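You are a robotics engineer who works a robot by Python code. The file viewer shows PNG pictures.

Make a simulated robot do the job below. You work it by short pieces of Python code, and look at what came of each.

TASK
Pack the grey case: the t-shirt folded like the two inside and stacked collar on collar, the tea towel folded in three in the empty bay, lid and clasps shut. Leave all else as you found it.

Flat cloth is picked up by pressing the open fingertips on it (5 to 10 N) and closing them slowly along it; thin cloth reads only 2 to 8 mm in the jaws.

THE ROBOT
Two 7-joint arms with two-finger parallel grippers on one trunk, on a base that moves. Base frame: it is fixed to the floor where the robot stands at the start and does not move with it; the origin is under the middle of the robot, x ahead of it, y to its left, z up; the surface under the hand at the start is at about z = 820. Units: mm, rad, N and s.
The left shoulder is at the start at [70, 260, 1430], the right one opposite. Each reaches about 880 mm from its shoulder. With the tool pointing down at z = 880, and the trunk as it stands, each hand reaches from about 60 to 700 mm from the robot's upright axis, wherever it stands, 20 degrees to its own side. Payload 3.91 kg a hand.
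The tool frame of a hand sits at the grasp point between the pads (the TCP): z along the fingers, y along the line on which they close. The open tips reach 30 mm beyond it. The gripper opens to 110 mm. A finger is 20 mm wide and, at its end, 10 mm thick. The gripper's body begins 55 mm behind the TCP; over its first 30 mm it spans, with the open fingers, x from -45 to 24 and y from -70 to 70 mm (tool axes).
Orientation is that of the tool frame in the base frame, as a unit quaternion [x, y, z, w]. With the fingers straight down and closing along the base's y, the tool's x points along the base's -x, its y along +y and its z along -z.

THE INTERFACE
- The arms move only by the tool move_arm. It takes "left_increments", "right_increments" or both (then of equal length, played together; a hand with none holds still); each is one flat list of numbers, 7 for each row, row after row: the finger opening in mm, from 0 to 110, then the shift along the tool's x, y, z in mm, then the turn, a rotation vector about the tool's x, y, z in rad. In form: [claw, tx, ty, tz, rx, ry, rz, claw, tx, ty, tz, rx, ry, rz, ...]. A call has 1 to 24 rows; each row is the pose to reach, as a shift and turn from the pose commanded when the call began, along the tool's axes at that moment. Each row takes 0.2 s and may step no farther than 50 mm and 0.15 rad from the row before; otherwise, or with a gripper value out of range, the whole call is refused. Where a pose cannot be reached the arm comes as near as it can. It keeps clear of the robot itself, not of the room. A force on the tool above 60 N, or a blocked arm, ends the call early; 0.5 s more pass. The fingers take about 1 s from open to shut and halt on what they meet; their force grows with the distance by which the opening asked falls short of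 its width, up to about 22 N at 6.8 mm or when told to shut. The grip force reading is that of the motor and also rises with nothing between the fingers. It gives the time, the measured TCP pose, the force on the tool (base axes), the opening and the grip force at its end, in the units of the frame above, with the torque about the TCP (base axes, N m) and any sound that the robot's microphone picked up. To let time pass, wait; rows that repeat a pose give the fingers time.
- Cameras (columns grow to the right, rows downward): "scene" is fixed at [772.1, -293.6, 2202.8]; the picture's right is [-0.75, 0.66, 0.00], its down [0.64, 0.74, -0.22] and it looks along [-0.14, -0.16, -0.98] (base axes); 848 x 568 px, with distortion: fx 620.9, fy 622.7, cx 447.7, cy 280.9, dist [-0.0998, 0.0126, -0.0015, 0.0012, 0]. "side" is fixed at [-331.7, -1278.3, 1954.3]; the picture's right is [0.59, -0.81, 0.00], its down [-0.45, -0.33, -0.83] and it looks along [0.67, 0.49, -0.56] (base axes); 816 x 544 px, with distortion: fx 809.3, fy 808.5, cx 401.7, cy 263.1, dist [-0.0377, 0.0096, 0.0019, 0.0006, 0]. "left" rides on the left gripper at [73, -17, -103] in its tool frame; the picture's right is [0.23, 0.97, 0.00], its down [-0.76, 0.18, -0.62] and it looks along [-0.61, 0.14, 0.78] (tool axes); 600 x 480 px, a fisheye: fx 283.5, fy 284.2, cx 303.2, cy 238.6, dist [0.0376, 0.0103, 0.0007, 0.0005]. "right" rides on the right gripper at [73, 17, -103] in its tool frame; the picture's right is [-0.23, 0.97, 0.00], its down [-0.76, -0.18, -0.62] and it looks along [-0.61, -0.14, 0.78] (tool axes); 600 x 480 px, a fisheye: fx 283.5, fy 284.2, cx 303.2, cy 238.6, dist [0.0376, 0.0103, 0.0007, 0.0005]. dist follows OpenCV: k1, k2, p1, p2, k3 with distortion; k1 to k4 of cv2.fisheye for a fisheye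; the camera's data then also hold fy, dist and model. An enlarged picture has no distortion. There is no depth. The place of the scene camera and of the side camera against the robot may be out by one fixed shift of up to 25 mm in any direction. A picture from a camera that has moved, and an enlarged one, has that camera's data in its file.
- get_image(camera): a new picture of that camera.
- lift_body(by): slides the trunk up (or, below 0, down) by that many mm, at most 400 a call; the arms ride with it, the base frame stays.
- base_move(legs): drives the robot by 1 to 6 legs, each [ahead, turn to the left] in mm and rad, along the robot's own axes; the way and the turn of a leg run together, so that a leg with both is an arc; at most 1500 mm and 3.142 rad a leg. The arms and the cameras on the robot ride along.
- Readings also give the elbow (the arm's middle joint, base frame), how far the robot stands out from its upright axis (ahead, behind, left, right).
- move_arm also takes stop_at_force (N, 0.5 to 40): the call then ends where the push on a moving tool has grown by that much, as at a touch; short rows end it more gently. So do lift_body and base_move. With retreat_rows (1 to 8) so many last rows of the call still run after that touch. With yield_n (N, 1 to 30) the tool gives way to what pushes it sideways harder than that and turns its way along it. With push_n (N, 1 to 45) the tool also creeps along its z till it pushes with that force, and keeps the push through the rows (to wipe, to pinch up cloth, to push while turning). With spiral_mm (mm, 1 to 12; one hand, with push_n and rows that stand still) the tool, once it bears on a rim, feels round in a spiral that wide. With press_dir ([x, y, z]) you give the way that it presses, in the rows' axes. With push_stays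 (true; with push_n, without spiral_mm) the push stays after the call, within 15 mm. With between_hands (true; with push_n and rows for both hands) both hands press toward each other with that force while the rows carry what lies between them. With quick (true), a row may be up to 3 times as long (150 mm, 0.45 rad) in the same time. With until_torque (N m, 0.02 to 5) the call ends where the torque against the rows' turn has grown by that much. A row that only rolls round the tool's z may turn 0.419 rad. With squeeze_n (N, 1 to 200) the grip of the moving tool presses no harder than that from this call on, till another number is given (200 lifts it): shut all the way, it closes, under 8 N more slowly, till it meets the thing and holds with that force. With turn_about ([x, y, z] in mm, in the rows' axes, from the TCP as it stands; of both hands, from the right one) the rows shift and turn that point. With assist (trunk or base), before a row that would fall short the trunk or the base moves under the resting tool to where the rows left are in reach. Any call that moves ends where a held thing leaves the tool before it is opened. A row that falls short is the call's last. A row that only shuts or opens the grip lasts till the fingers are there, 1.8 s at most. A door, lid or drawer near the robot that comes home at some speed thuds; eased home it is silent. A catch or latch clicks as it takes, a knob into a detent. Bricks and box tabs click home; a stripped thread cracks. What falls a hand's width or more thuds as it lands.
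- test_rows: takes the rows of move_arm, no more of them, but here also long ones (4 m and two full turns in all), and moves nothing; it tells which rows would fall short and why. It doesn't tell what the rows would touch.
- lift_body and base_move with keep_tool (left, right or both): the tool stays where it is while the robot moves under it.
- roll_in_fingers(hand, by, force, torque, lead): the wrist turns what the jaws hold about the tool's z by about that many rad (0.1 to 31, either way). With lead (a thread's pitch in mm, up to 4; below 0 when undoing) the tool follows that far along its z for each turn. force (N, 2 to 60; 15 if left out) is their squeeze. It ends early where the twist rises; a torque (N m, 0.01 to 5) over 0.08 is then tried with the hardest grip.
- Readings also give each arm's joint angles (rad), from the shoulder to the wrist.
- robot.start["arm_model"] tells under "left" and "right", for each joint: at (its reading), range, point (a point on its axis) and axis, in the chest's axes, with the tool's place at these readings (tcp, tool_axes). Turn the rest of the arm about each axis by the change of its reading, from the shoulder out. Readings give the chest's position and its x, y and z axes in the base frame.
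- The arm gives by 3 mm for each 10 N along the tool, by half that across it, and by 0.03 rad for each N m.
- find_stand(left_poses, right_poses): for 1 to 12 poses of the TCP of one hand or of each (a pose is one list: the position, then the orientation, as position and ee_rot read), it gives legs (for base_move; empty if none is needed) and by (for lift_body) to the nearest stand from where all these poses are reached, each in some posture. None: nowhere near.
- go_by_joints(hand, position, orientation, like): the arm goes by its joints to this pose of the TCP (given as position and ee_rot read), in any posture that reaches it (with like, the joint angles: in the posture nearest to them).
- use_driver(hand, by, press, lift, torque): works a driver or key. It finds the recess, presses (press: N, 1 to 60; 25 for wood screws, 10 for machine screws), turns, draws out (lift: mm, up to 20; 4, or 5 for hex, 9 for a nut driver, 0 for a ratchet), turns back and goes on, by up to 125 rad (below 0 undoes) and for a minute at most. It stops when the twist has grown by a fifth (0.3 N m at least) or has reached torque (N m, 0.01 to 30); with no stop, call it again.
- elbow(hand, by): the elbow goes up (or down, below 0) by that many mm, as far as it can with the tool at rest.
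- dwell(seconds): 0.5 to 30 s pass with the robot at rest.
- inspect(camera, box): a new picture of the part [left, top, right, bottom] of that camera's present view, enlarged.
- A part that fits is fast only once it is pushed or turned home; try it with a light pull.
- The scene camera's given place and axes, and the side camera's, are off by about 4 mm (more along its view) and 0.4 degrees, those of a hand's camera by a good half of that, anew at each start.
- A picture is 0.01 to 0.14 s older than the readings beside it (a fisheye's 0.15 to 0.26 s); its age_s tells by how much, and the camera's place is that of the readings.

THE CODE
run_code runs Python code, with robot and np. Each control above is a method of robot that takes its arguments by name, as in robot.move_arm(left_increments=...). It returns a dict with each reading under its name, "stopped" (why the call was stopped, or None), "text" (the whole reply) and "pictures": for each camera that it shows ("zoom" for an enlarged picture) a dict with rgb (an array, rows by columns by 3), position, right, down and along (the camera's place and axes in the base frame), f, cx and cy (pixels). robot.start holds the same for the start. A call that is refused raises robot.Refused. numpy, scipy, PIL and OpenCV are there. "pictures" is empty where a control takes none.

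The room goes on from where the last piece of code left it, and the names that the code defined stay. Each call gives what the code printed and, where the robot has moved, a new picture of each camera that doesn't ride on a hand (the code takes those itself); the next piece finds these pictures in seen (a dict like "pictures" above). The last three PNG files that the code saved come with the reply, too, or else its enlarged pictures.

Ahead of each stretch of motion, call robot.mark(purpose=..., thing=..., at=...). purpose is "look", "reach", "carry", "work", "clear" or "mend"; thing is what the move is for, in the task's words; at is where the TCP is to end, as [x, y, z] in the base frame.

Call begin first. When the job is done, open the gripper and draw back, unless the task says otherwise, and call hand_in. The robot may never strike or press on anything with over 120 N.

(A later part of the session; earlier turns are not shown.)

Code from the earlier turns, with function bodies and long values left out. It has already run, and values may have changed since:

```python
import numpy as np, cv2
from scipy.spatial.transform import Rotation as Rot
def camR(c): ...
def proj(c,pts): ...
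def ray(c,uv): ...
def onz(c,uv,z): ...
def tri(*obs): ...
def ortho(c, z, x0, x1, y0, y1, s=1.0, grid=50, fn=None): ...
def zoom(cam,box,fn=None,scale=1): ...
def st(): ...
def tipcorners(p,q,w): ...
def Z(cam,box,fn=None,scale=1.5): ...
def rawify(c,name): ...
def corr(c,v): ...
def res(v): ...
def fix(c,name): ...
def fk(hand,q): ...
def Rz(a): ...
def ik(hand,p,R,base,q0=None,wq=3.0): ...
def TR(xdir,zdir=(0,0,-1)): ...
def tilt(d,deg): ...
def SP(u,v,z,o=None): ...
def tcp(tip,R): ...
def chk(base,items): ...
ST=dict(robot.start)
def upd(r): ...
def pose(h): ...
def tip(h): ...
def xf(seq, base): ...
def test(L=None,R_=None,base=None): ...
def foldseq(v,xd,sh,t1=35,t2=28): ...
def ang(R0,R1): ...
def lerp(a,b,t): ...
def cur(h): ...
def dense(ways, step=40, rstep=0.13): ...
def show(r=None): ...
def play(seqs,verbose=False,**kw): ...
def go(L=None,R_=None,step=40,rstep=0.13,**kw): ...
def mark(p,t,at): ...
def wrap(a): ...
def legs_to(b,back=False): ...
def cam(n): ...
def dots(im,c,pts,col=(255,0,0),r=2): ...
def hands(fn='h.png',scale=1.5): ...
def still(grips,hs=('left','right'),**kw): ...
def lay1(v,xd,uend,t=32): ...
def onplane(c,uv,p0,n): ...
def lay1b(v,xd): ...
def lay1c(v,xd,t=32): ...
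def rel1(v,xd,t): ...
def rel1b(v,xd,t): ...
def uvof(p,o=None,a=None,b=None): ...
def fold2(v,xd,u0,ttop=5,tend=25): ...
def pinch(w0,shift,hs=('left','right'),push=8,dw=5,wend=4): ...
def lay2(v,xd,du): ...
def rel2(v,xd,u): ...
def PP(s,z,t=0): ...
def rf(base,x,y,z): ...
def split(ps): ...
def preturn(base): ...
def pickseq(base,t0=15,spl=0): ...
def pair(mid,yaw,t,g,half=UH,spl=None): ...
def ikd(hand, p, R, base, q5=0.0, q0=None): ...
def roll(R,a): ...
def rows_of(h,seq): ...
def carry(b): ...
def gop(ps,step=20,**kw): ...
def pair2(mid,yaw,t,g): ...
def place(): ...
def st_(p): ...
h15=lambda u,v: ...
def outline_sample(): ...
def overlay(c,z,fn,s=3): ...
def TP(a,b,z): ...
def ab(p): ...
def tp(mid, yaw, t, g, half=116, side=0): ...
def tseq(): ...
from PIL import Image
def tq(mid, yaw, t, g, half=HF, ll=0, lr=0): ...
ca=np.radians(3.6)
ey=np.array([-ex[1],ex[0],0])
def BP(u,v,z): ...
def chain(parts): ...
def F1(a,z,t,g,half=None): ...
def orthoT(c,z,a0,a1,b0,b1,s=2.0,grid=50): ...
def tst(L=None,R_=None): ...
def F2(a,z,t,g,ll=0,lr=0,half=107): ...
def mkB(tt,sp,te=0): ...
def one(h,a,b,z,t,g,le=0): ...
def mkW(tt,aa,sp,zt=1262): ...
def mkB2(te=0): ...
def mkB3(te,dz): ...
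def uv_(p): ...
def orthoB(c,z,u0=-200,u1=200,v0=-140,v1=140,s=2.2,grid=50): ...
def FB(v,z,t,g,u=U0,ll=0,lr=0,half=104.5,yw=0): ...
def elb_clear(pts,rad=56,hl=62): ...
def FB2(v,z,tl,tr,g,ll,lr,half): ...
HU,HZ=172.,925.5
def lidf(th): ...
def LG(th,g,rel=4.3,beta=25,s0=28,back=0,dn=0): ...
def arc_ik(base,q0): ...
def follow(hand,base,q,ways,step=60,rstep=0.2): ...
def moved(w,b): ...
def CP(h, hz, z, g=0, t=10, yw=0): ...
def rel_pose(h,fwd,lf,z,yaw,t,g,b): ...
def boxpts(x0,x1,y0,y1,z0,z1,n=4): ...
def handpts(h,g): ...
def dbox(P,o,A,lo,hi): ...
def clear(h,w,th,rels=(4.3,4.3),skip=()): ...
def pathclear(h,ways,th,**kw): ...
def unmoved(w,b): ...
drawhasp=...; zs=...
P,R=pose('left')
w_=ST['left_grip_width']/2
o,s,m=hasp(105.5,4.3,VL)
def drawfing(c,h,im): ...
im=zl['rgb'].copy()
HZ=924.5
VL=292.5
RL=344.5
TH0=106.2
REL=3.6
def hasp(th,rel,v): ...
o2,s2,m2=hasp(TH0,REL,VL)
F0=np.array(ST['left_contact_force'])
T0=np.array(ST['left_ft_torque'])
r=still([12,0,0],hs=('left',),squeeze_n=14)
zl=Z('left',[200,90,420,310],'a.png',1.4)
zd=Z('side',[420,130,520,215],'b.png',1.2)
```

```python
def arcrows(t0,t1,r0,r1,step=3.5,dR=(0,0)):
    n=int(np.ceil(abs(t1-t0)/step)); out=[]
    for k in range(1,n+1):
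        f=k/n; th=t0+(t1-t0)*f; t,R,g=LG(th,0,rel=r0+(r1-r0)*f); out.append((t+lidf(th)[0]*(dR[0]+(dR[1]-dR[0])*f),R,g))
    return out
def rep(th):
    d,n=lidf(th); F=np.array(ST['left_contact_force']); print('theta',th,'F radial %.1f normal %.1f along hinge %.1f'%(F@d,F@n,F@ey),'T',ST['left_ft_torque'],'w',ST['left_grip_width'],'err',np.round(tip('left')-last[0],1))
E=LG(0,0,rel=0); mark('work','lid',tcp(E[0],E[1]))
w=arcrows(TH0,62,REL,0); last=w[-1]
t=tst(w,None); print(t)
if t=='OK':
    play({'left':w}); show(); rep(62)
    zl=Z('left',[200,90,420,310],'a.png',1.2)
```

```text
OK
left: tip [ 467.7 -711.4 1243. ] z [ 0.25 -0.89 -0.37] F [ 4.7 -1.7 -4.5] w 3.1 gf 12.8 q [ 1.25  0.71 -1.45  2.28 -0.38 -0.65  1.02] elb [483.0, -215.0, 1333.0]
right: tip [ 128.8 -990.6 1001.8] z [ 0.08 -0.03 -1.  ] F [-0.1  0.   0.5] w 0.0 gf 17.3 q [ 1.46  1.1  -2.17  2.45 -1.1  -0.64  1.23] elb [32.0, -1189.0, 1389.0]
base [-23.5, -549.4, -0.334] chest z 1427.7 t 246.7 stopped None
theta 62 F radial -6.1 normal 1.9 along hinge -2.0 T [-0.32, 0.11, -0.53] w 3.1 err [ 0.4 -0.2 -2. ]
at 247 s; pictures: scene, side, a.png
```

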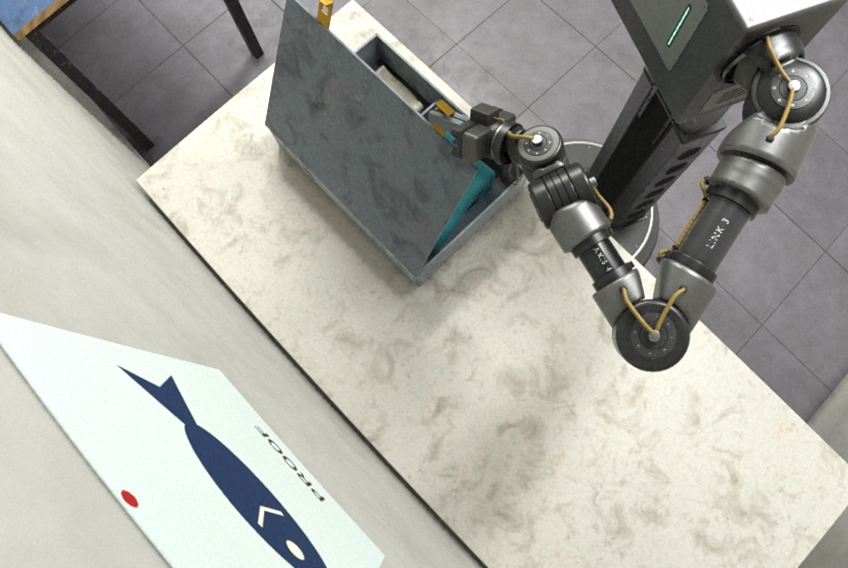

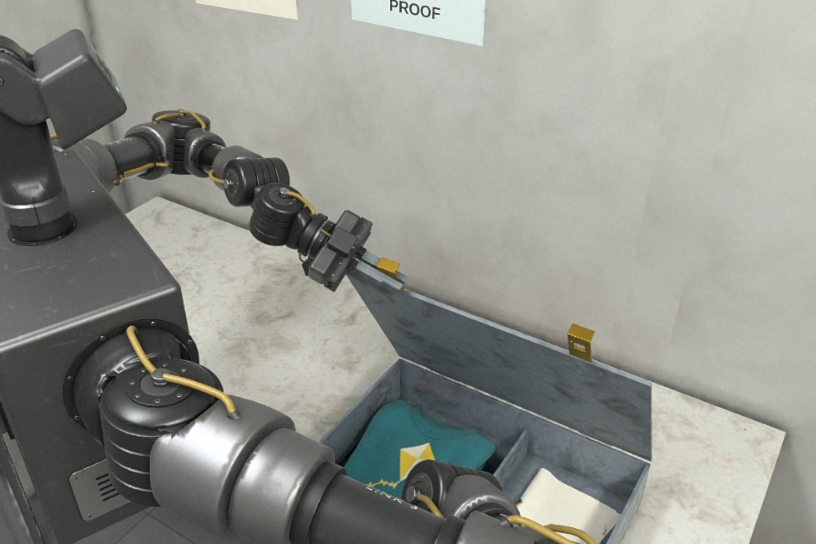

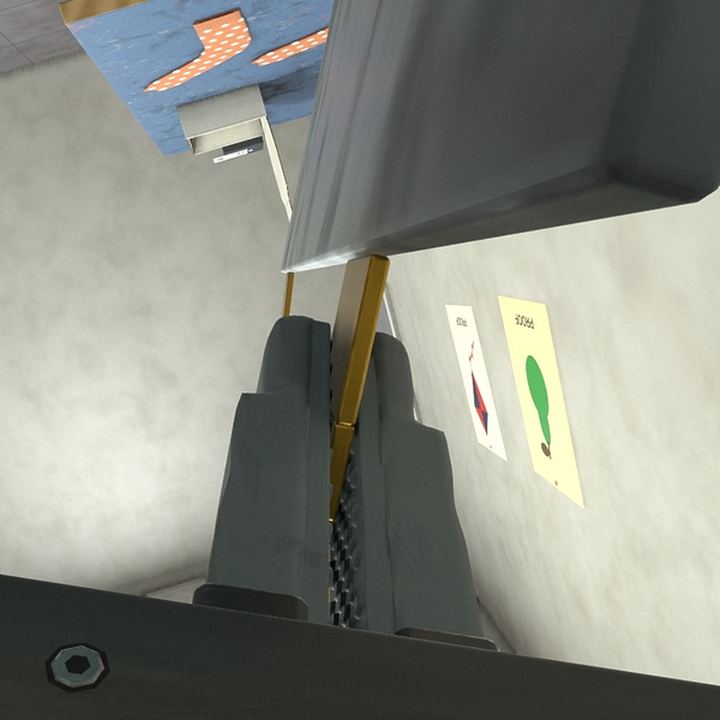

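```python
def rows_from(c,seq):
    P=tcp(c[0],c[1]); R0=c[1]; out=[]
    for t,R,g in seq: out+=[float(g)]+list(map(float,R0.T@(tcp(t,R)-P)))+list(map(float,Rot.from_matrix(R0.T@R).as_rotvec()))
    return out
w=arcrows(62,14,0,0,dR=(-0.8,-1.5))+arcrows(14,5,0,0,step=2.3,dR=(-1.5,-1.5))
rows=rows_from(last,w); t=robot.test_rows(left_increments=rows)['text']; print(t)
if 'every' in t:
    r=upd(robot.move_arm(left_increments=rows)); last=w[-1]; show(); rep(5)
    print([l for l in r['text'].split('\n') if 'sound' in l or 'heard' in l])
    cl=cam('left'); Image.fromarray(cl['rgb']).resize((900,720),Image.LANCZOS).save('a.png'); zd=Z('side',[250,380,520,544],'b.png',1.2)
```

```text
every row is in reach
left: tip [ 278.2 -722.9  952.6] z [ 0.47 -0.88 -0.04] F [ 1.9  1.2 -4.8] w 2.9 gf 12.6 q [-0.03  0.31 -1.34  1.64  0.61  0.13 -1.32] elb [158.0, -245.0, 1059.0]
right: tip [ 128.2 -989.9 1002.1] z [ 0.08 -0.03 -1.  ] F [-0.1  0.   0.5] w 0.0 gf 16.9 q [ 1.46  1.1  -2.17  2.45 -1.1  -0.64  1.22] elb [32.0, -1189.0, 1389.0]
base [-23.5, -549.4, -0.334] chest z 1428.2 t 250.8 stopped None
theta 5 F radial -2.4 normal -4.6 along hinge 1.1 T [-0.11, -0.09, -0.76] w 2.9 err [-0.7  0.1 -1.7]
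[]
at 251 s; pictures: scene, side, a.png, b.png
```

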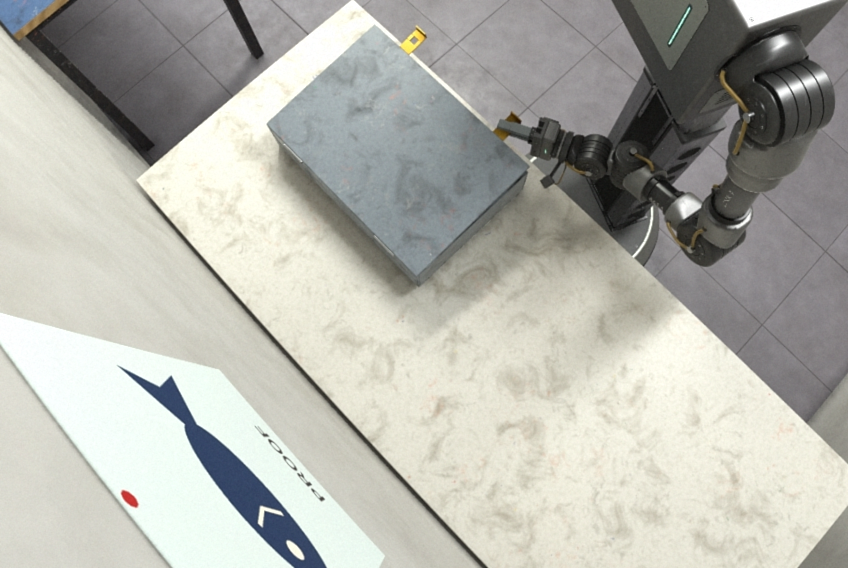

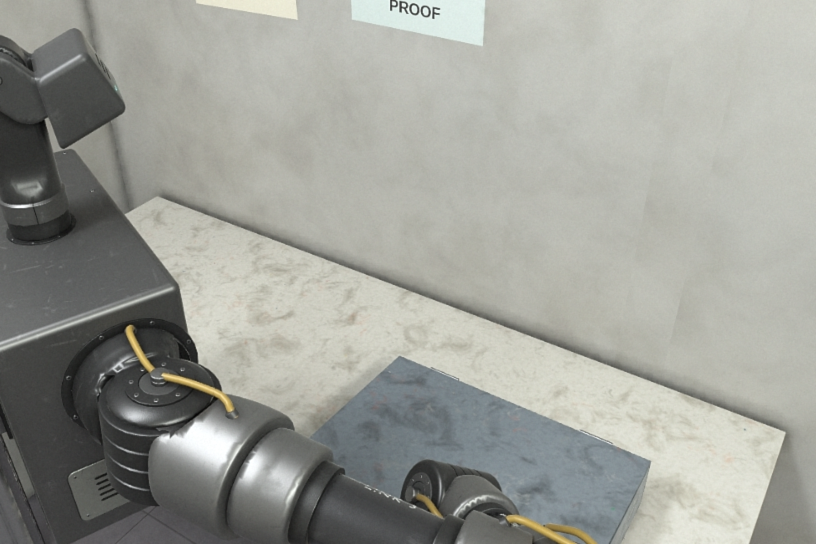

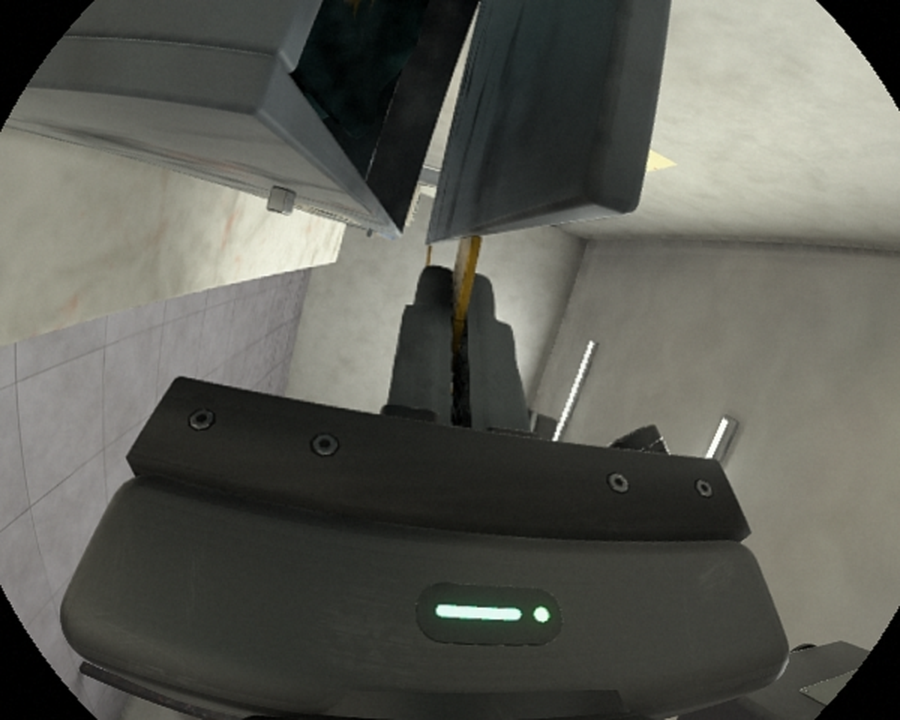

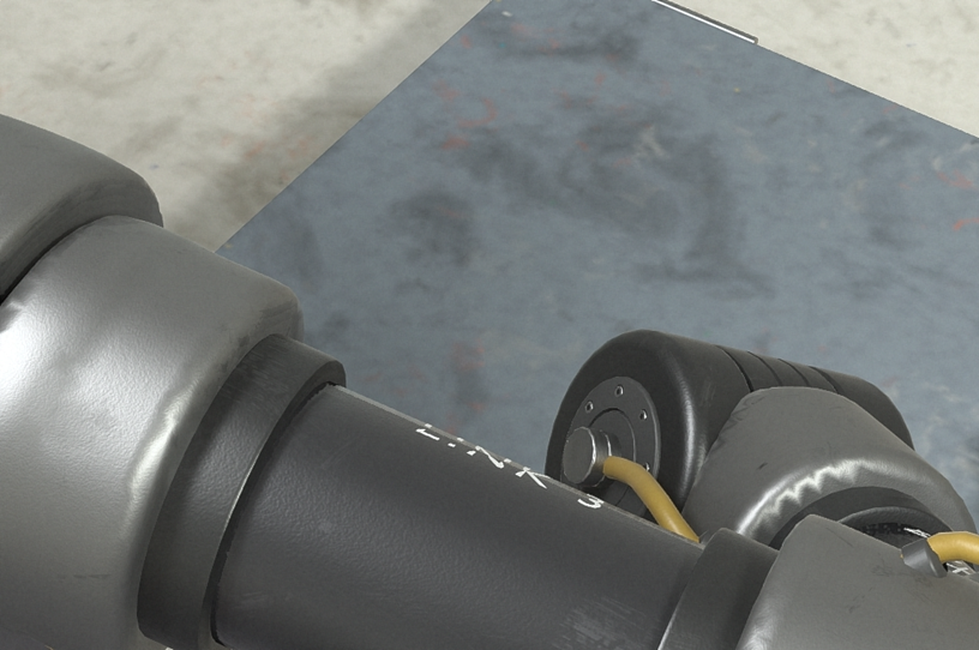

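```python
w=arcrows(5,-0.7,0,0,step=0.55,dR=(-1.5,-1.5))
r=upd(robot.move_arm(left_increments=rows_from(last,w),stop_at_force=3.5)); show(); last=w[-1]; rep(0)
print([l for l in r['text'].split('\n') if 'sound' in l or 'heard' in l], r['text'].split('\n')[0])
cl=cam('left'); Image.fromarray(cl['rgb']).resize((900,720),Image.LANCZOS).save('a.png')
zl=Z('left',[150,60,400,260],'b.png',1.4); zs=Z('scene',[360,10,560,190],'c.png',1.3)
```

```text
left: tip [ 277.  -722.9  922.2] z [ 0.47 -0.88 -0.  ] F [ 4.5  2.7 -2.2] w 2.9 gf 12.4 q [-0.03  0.26 -1.34  1.47  0.63  0.28 -1.33] elb [153.0, -261.0, 1054.9]
right: tip [ 128.3 -989.9 1002. ] z [ 0.08 -0.03 -1.  ] F [ 0.  -0.2  0.3] w 0.0 gf 16.7 q [ 1.46  1.1  -2.17  2.45 -1.1  -0.64  1.22] elb [33.0, -1189.0, 1389.0]
base [-23.4, -549.4, -0.334] chest z 1428.1 t 253.6 stopped stopped in row 11 (left hand): the force on the tool changed by as much as was asked; the commanded pose now lies on the row's line, as far along as the tool got
theta 0 F radial -4.7 normal -2.2 along hinge 2.4 T [-0.18, -0.23, -0.69] w 2.9 err [-0.7  0.2  3.9]
[] clock: 253.6
at 254 s; pictures: scene, side, a.png, b.png, c.png
```

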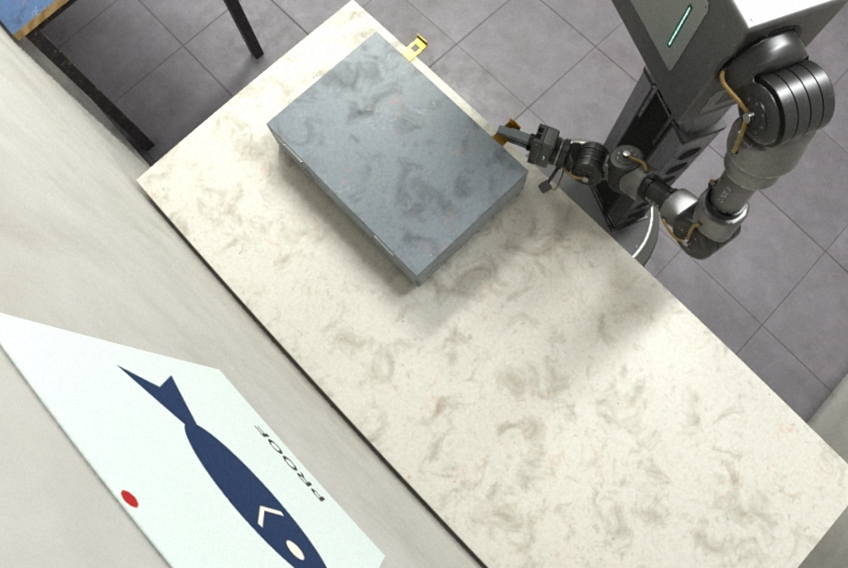

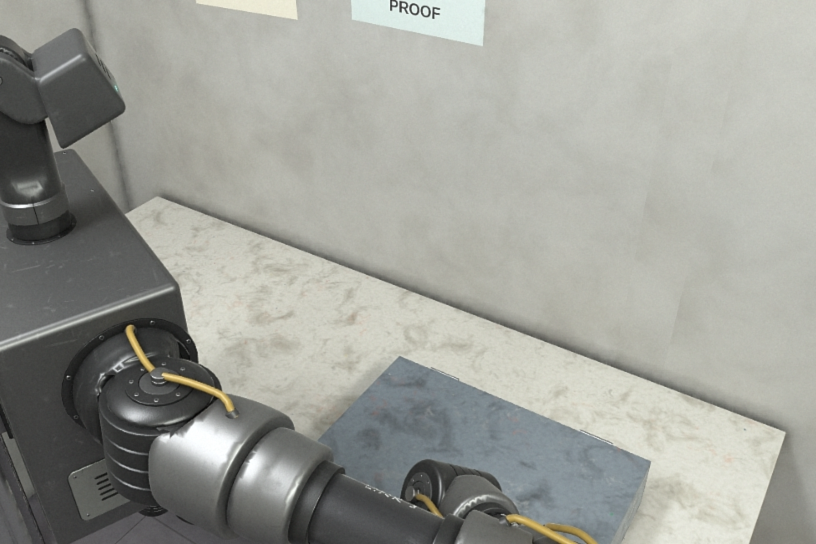

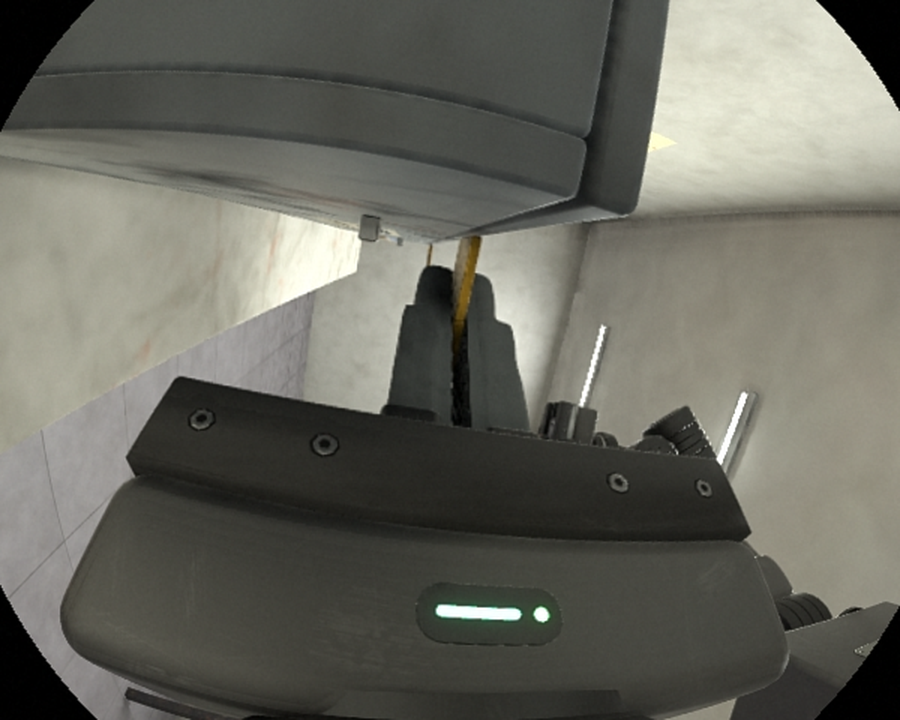

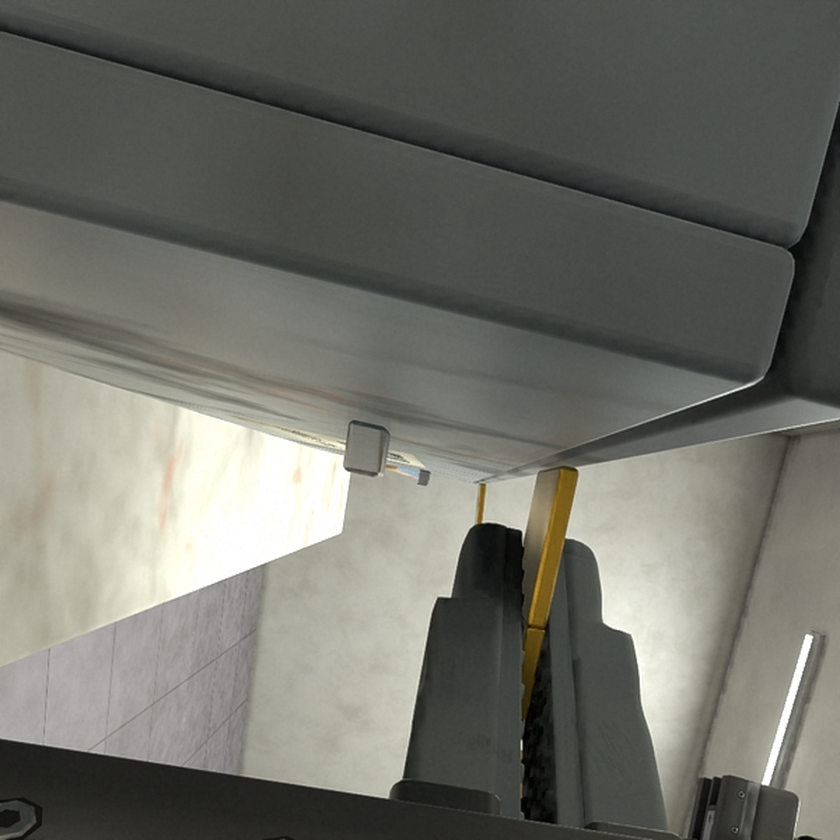

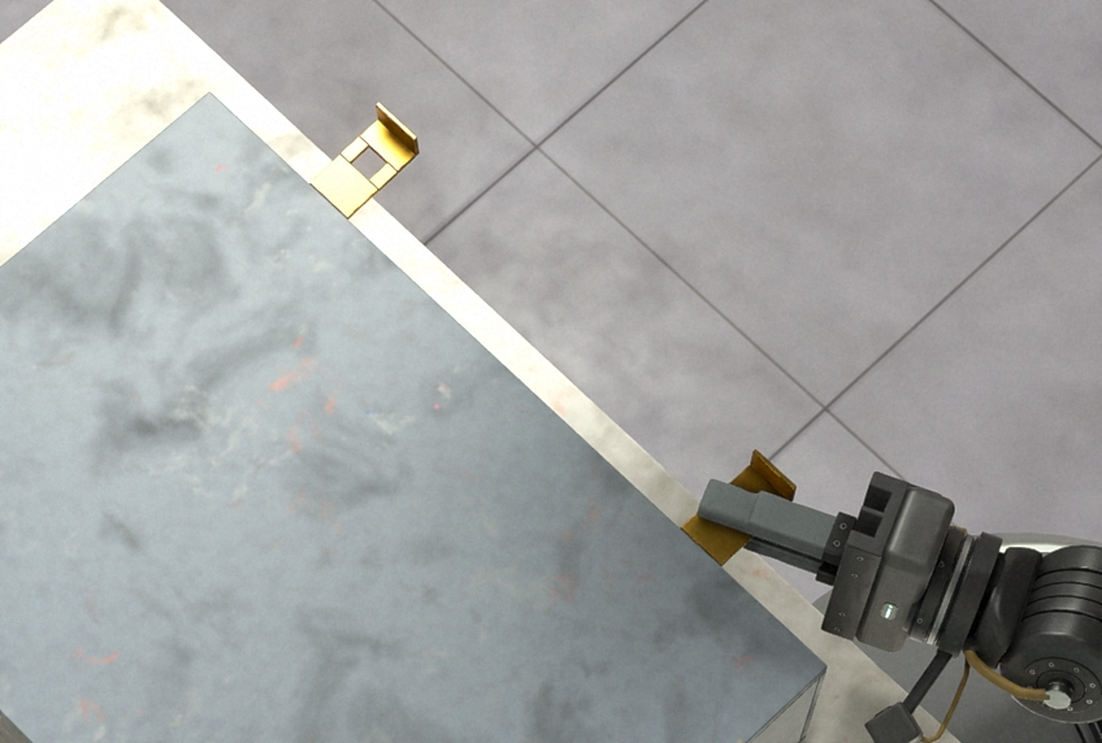

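```python
for nm,uv,z in[('R base a',(312,185),924),('R base b',(349,217),924),('L base a',(682,529),924),('L base b',(722,565),924),('lid FR',(210,92),925),('lid FL',(827,669),925)]:
    print(nm,uv_(onz(zs,uv,z)))
print(uv_(tip('left')))
HH=-172.5   # clasp hinge, u
def CP(h,hz,z,g=0,t=10,yw=0,v=None):
    v=v if v is not None else (291 if h=='left' else -11)
    p=tq(BP(HH-hz,v,z),ca+np.radians(yw),t,g,half=0); return p[0] if h=='left' else p[1]
c0=cur('left'); out1=(c0[0]-52*c0[1][:,2]+[0,0,4],c0[1],24)
for yw in(-90,-70,-45,-20,0,20):
    for t in(10,25,40):
        L=[out1,CP('left',70,975,yw=yw,t=t,v=330),CP('left',38,945,yw=yw,t=t),CP('left',42,860,yw=yw,t=t),CP('left',24,860,yw=yw,t=t)]
        print(yw,t,tst(L,None),clear('left',L[-1],0,rels=(-90,-90),skip=('hL',)))
```

```text
R base a (-172.4, -24.7, 924.0)
R base b (-173.4, 5.1, 924.0)
L base a (-172.3, 275.2, 924.0)
L base b (-172.8, 305.9, 924.0)
lid FR (-171.2, -109.6, 925.0)
lid FL (-169.7, 389.6, 925.0)
(-191.1, 274.6, 922.2)
-90 10 OK ('body-lid', np.float64(7.1))
-90 25 left hand  row 2 (row 2: the arm can't take that pose from this posture; short by 16.0 mm and 0.244  ('body-case', np.float64(0.5))
-90 40 OK ('body-case', np.float64(0.5))
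-70 10 left hand  row 2, 3, 4, 5 (row 2: joint 5 at its end ; short by 23.0 mm and 0.401  ('fing-case', np.float64(6.8))
-70 25 left hand  row 2, 3, 4 (row 2: joint 5, 7 at its end ; short by 11.0 mm and 0.157  ('fing-case', np.float64(9.4))
-70 40 OK ('fing-case', np.float64(12.1))
-45 10 left hand  row 2, 3, 4, 5 (row 2: the arm would meet the robot's body; short by 26.0 mm and 0.454  ('fing-case', np.float64(5.1))
-45 25 left hand  row 2, 3, 4 (row 2: the arm would meet the robot's body; short by 16.0 mm and 0.227  ('fing-case', np.float64(10.5))
-45 40 OK ('fing-case', np.float64(12.0))
-20 10 left hand  row 2, 3, 4, 5 (row 2: the arm would meet the robot's body; short by 30.0 mm and 0.576  ('fing-case', np.float64(7.1))
-20 25 left hand  row 2, 3, 4, 5 (row 2: the arm would meet the robot's body; short by 24.0 mm and 0.401  ('fing-case', np.float64(12.6))
-20 40 left hand  row 2, 3, 4, 5 (row 2: the arm would meet the robot's body; short by 17.0 mm and 0.244  ('fing-case', np.float64(13.9))
0 10 left hand  row 2, 3, 4, 5 (row 2: the arm would meet the robot's body; short by 34.0 mm and 0.698  ('fing-case', np.float64(11.1))
0 25 left hand  row 2, 3, 4, 5 (row 2: the arm would meet the robot's body; short by 32.0 mm and 0.593  ('fing-case', np.float64(15.4))
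0 40 left hand  row 2, 3, 4, 5 (row 2: the arm would meet the robot's body; short by 30.0 mm and 0.506  ('fing-case', np.float64(16.8))
20 10 left hand  row 2, 3, 4, 5 (row 2: the arm would meet the robot's body; short by 38.0 mm and 0.89  ('fing-case', np.float64(7.1))
20 25 left hand  row 2, 3, 4, 5 (row 2: the arm would meet the robot's body; short by 39.0 mm and 0.82  ('fing-case', np.float64(12.6))
20 40 left hand  row 2, 3, 4, 5 (row 2: the arm would meet the robot's body; short by 37.0 mm and 0.733  ('fing-case', np.float64(13.9))
at 254 s; pictures: scene, side
```

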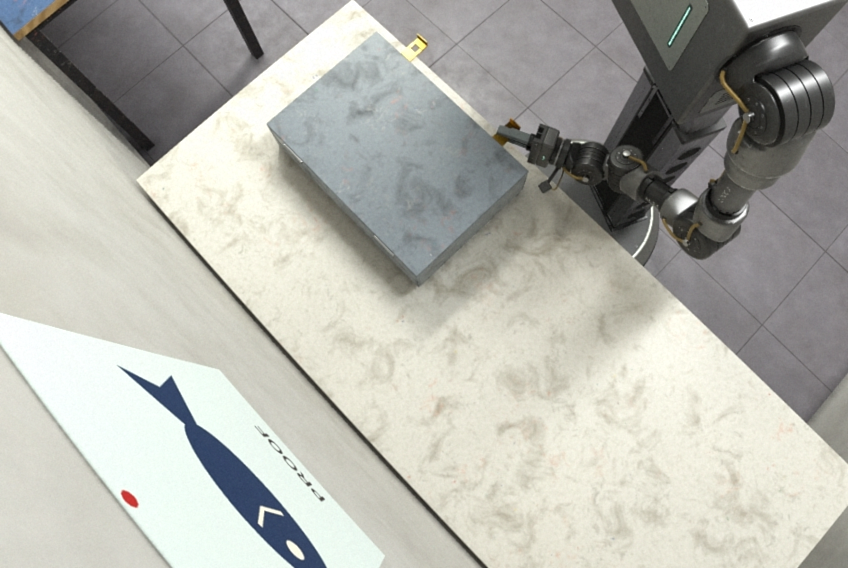

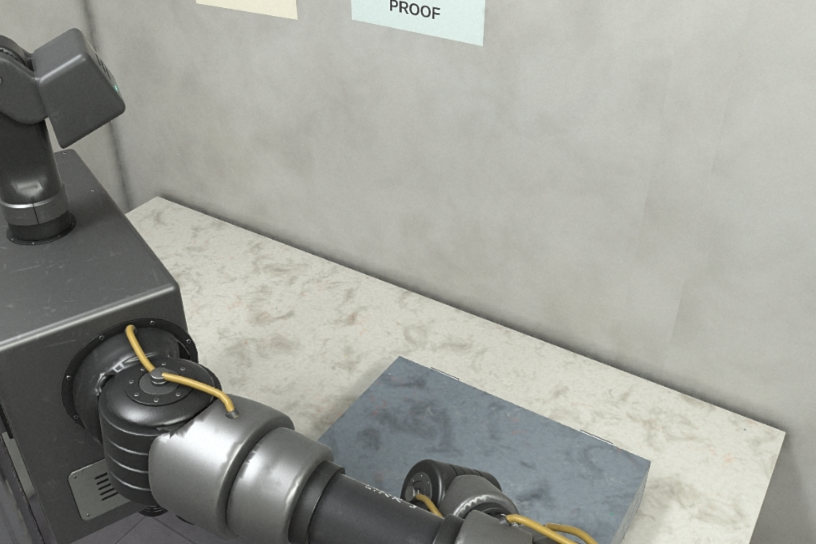

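```python
def J(v,yw=0,t=10):
    f=lambda hz,d:CP('right',hz,922.5-d,0,t,yw,v)
    return [f(56,-34)],[f(56,20),f(55,40),f(53,48),f(49,52),f(42,58)],[f(37.5,61),f(33.4,63),f(28.5,65),f(24,66.5),f(21,67)],[f(45,62),f(62,20)]
a1,a2,a3,a4=J(-10); b1_,b2_,b3_,b4=J(290.5)
out2=(c0[0]-130*c0[1][:,2]+[0,0,25],c0[1],30)
R_=[a1[0],a2[-1],a3[-1],a4[-1],CP('right',80,965,v=150),b1_[0],b2_[-1],b3_[-1],b4[-1]]
print(tst([out1,out2]+[out2]*8,[cur('right')]+R_))
print(pathclear('right',[cur('right'),CP('right',80,975,v=-10),a1[0]],0,rels=(0,4.3)),[clear('right',w,0,rels=(-90,-90),skip=('hR',)) for w in a3[-1:]])
print(pathclear('left',[(c0[0],c0[1],24),out1,out2],0,rels=(0,4.3)))
```

```text
OK
[('fing-hR', np.float64(36.8)), ('fing-hR', np.float64(13.5))] [('fing-case', np.float64(8.1))]
[('fing-hL', np.float64(4.0)), ('fing-hL', np.float64(16.5))]
at 254 s; pictures: scene, side
```

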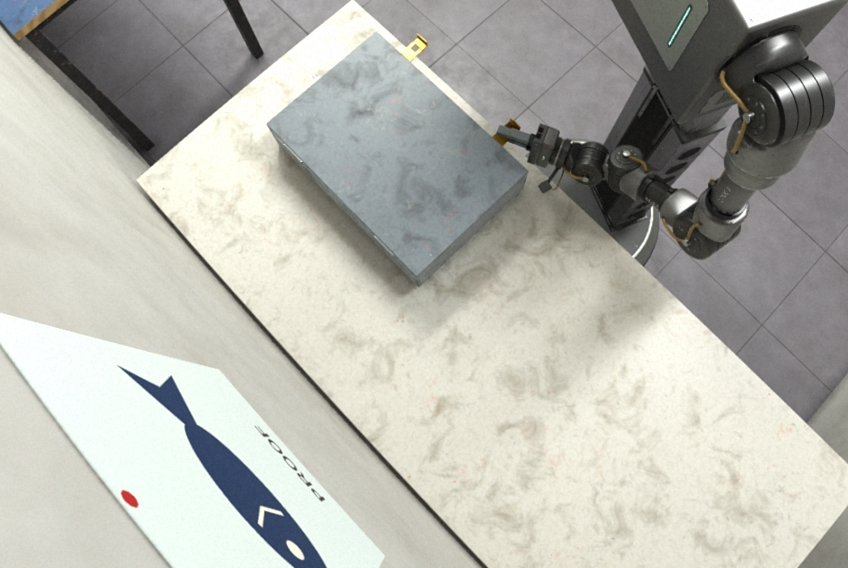

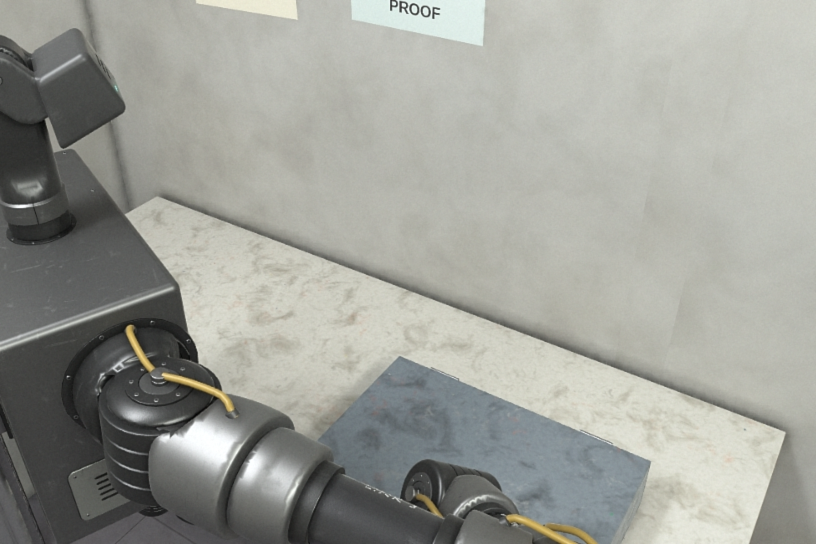

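```python
mark('clear','lid',tcp(out2[0],out2[1]))
r=still([16,24],hs=('left',))
c1=cur('left'); out1=(c1[0]-52*c1[1][:,2]+[0,0,2],c1[1],24)
go([out1],None,step=18)
mark('reach','right clasp',tcp(a1[0][0],a1[0][1]))
go([lerp(out1,out2,0.7),out2],[CP('right',80,978,v=-10),a1[0]],step=28); show(); cl,cr=hands()
zr=Z('right',[200,90,420,310],None,1.4); im=drawhasp(zr,0,4.3,-10,zr['rgb'].copy()); Image.fromarray(im).save('a.png')
```

```text
left: tip [ 215.3 -609.5  948. ] z [ 0.48 -0.88 -0.  ] F [ 4.6  2.1 -2.6] w 29.9 gf 0.1 q [-0.22  0.51 -1.38  1.73  0.72  0.37 -1.42] elb [122.0, -156.0, 1090.0]
right: tip [  257.2 -1009.3   956.7] z [ 0.17  0.01 -0.98] F [-0.4 -0.3  0.3] w 0.0 gf 17.8 q [ 1.37  0.97 -2.05  2.04 -0.86 -0.47  0.52] elb [78.0, -1174.0, 1368.0]
base [-23.5, -549.4, -0.334] chest z 1428.7 t 257.3 stopped None
at 257 s; pictures: scene, side, h.png, a.png
```

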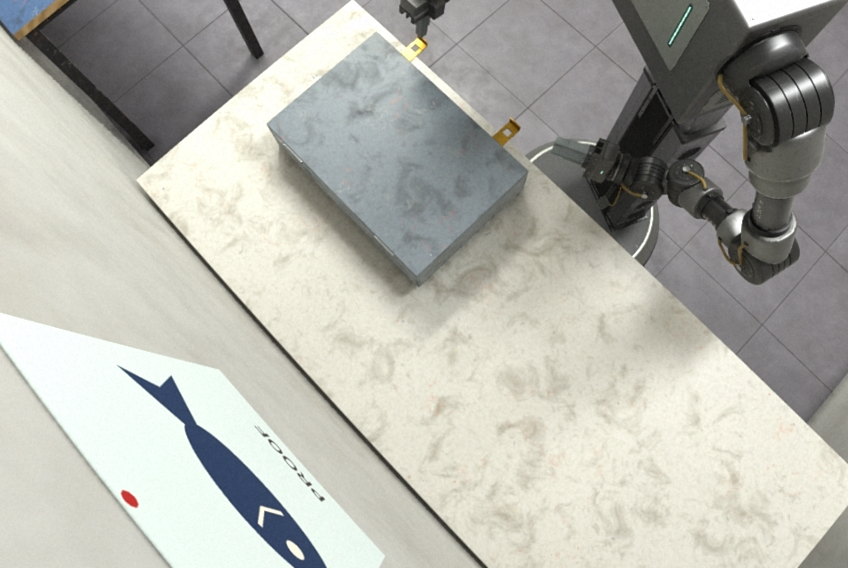

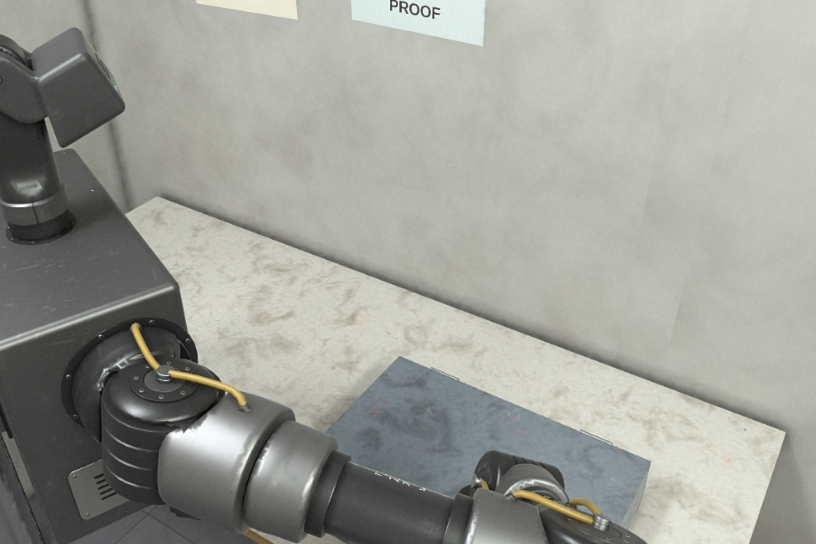

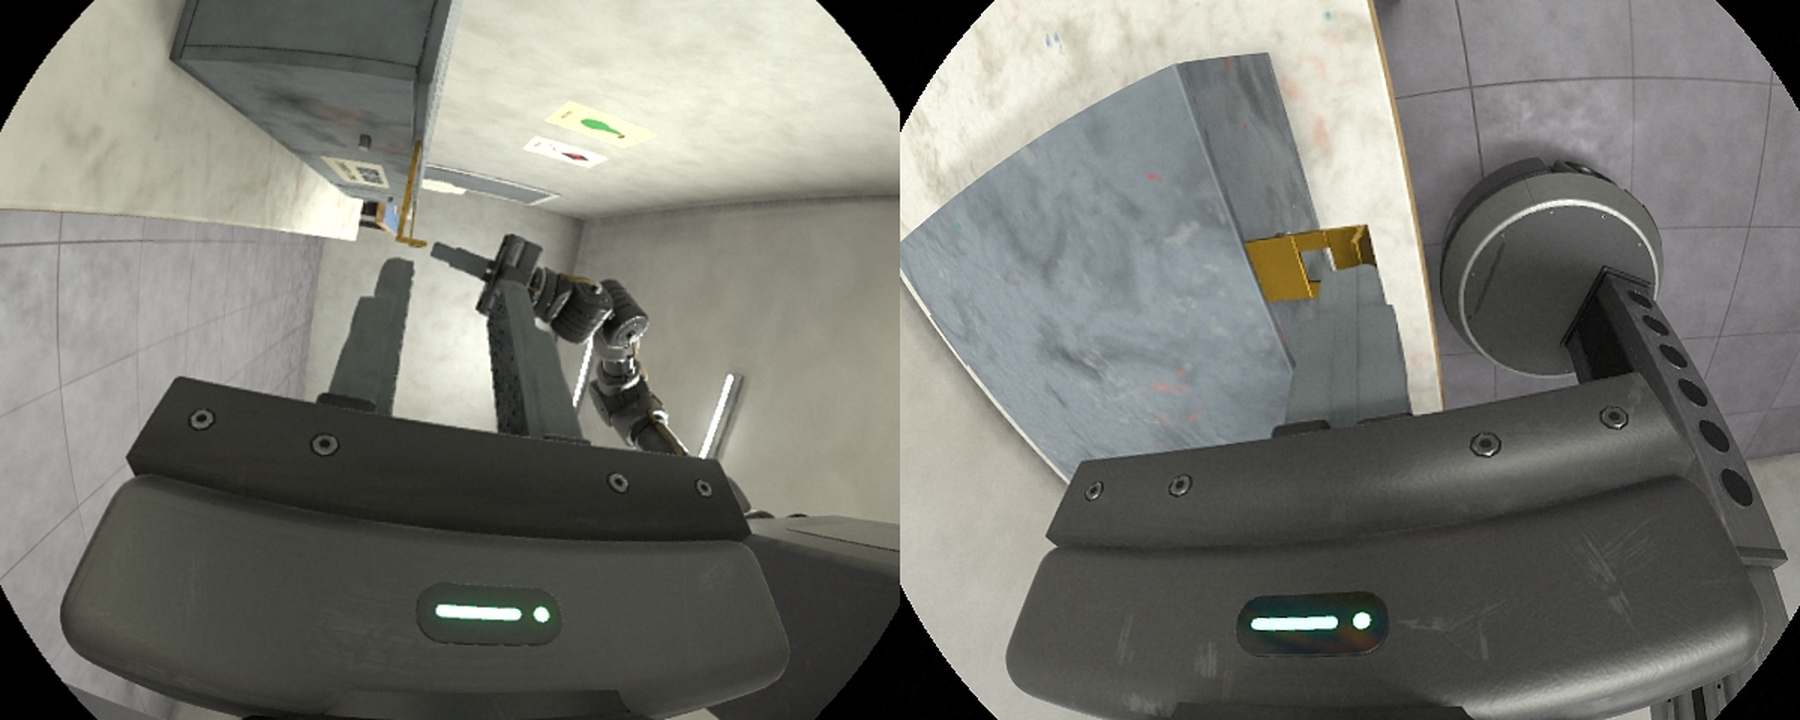

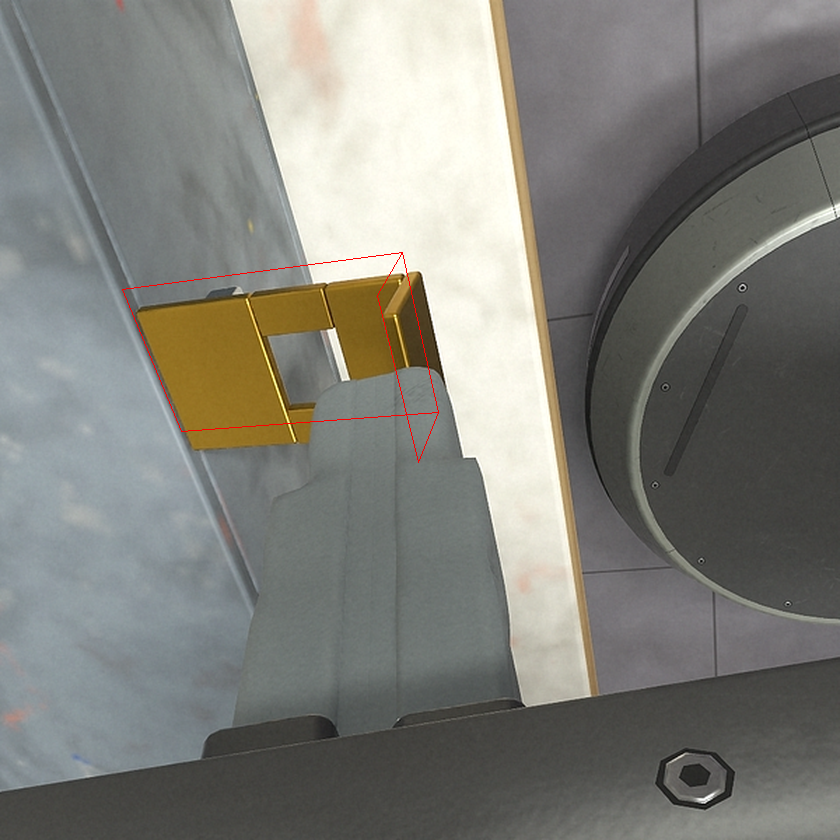

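```python
mark('work','right clasp',tcp(a3[-1][0],a3[-1][1]))
def hd_(): u,v,z=uv_(tip('right')); return 'hz %.1f depth %.1f v %.1f'%(HH-u,922.5-z,v)
r=go(None,a2+a3,step=14,stop_at_force=12); show(); print(hd_()); print([l for l in r['text'].split('\n') if not l.startswith(('left','right','chest','trunk','robot','stands'))])
zr=Z('right',[200,90,420,310],None,1.4); zl=Z('left',[200,70,340,210],None,1.4); Image.fromarray(np.hstack([zl['rgb'],zr['rgb']])).save('a.png')
```

```text
heard: thud
left: tip [ 213.8 -609.5  948.4] z [ 0.48 -0.88 -0.  ] F [ 4.7  2.1 -2.8] w 29.9 gf 0.1 q [-0.22  0.51 -1.38  1.73  0.72  0.37 -1.42] elb [122.0, -156.0, 1090.0]
right: tip [  286.3 -1007.8   856.8] z [ 0.17  0.01 -0.99] F [-9.9 -2.4  5.3] w 0.0 gf 17.0 q [ 1.17  0.8  -2.06  1.69 -0.65 -0.42  0.35] elb [115.0, -1142.0, 1305.0]
base [-23.6, -549.3, -0.336] chest z 1428.4 t 262.5 stopped None
hz 27.3 depth 65.7 v -10.2
['clock: 262.5', 'heard: thud']
at 262 s; pictures: scene, side, a.png
```

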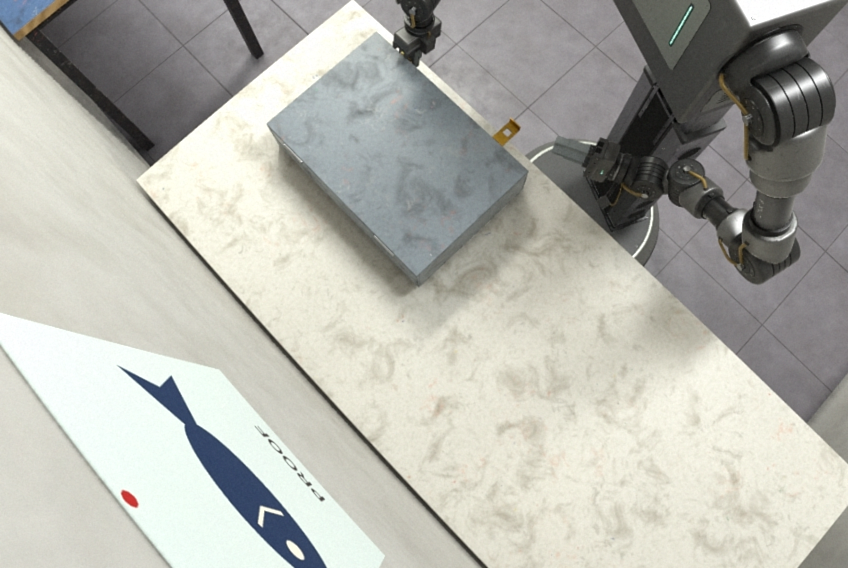

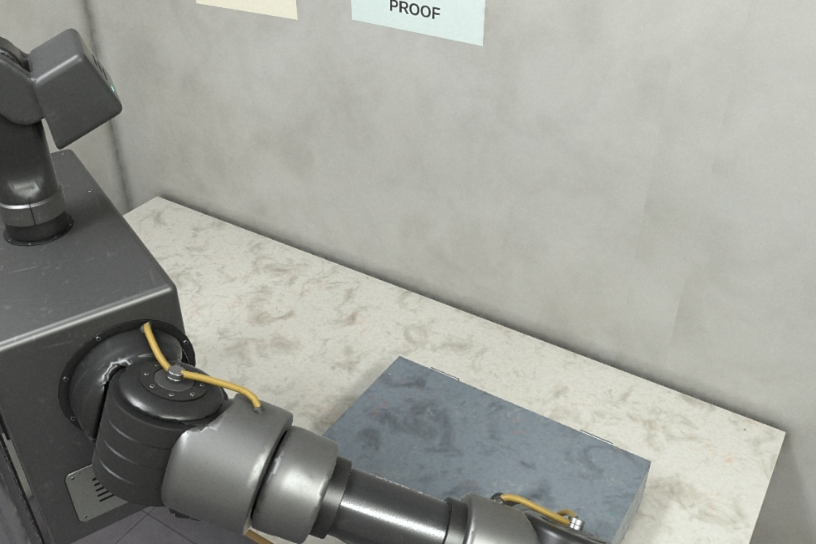

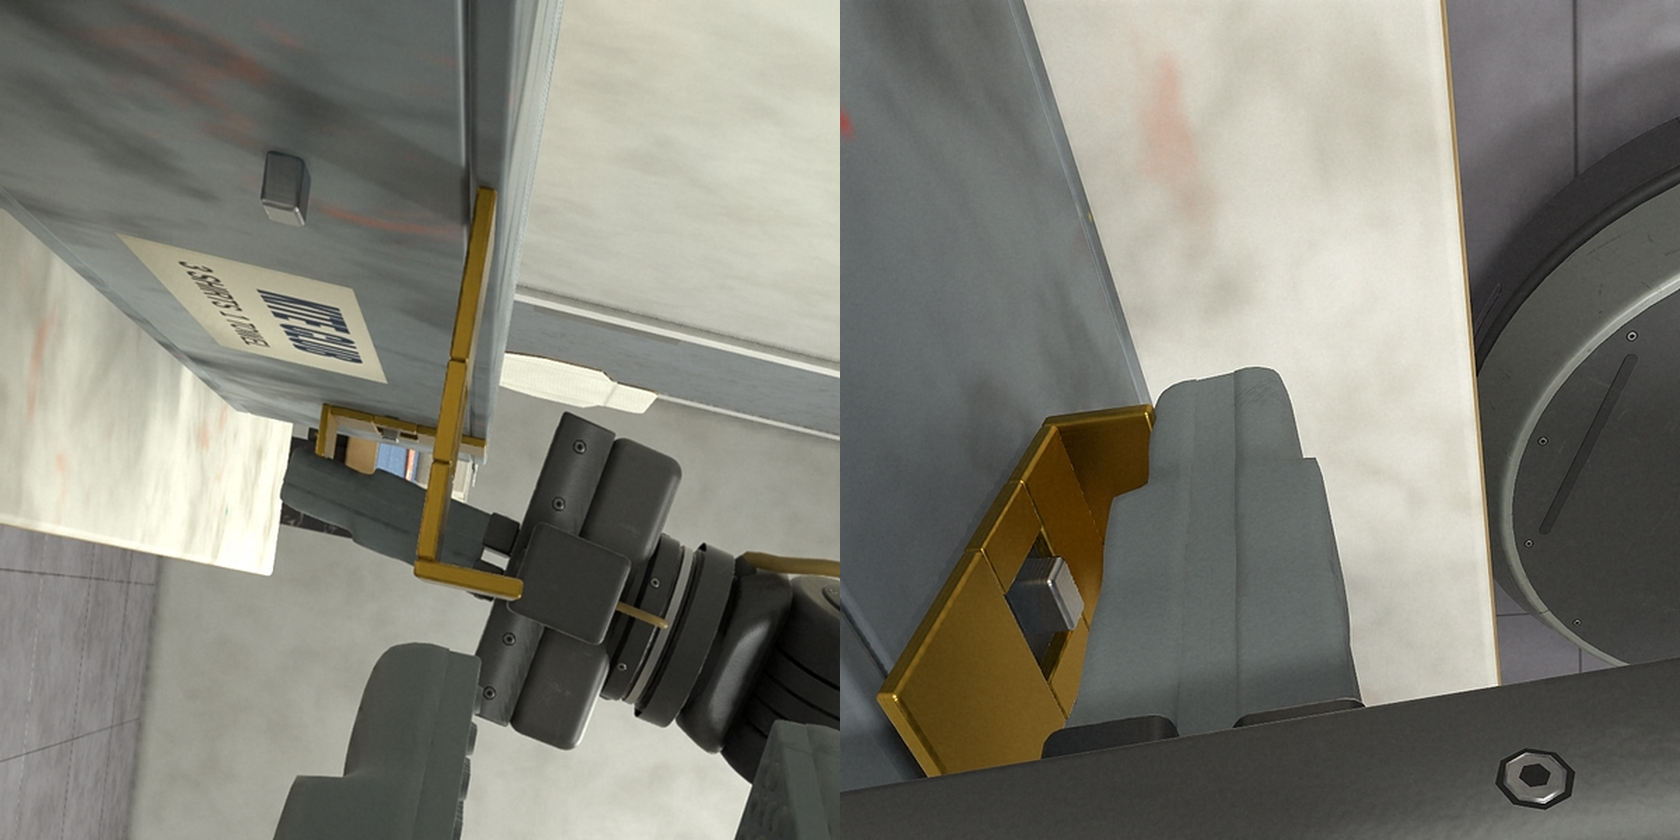

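```python
zl2=Z('left',[235,125,295,165],'a.png',1.6)
zr2=Z('right',[180,170,300,320],'b.png',1.6)
print(zl2['position'],uv_(zl2['position']),uv_(zr2['position']))
```

```text
[ 215.3 -457.7  932.3] (-236.1, 543.2, 932.3) (-238.7, -83.4, 984.8)
at 262 s; pictures: a.png, b.png
```

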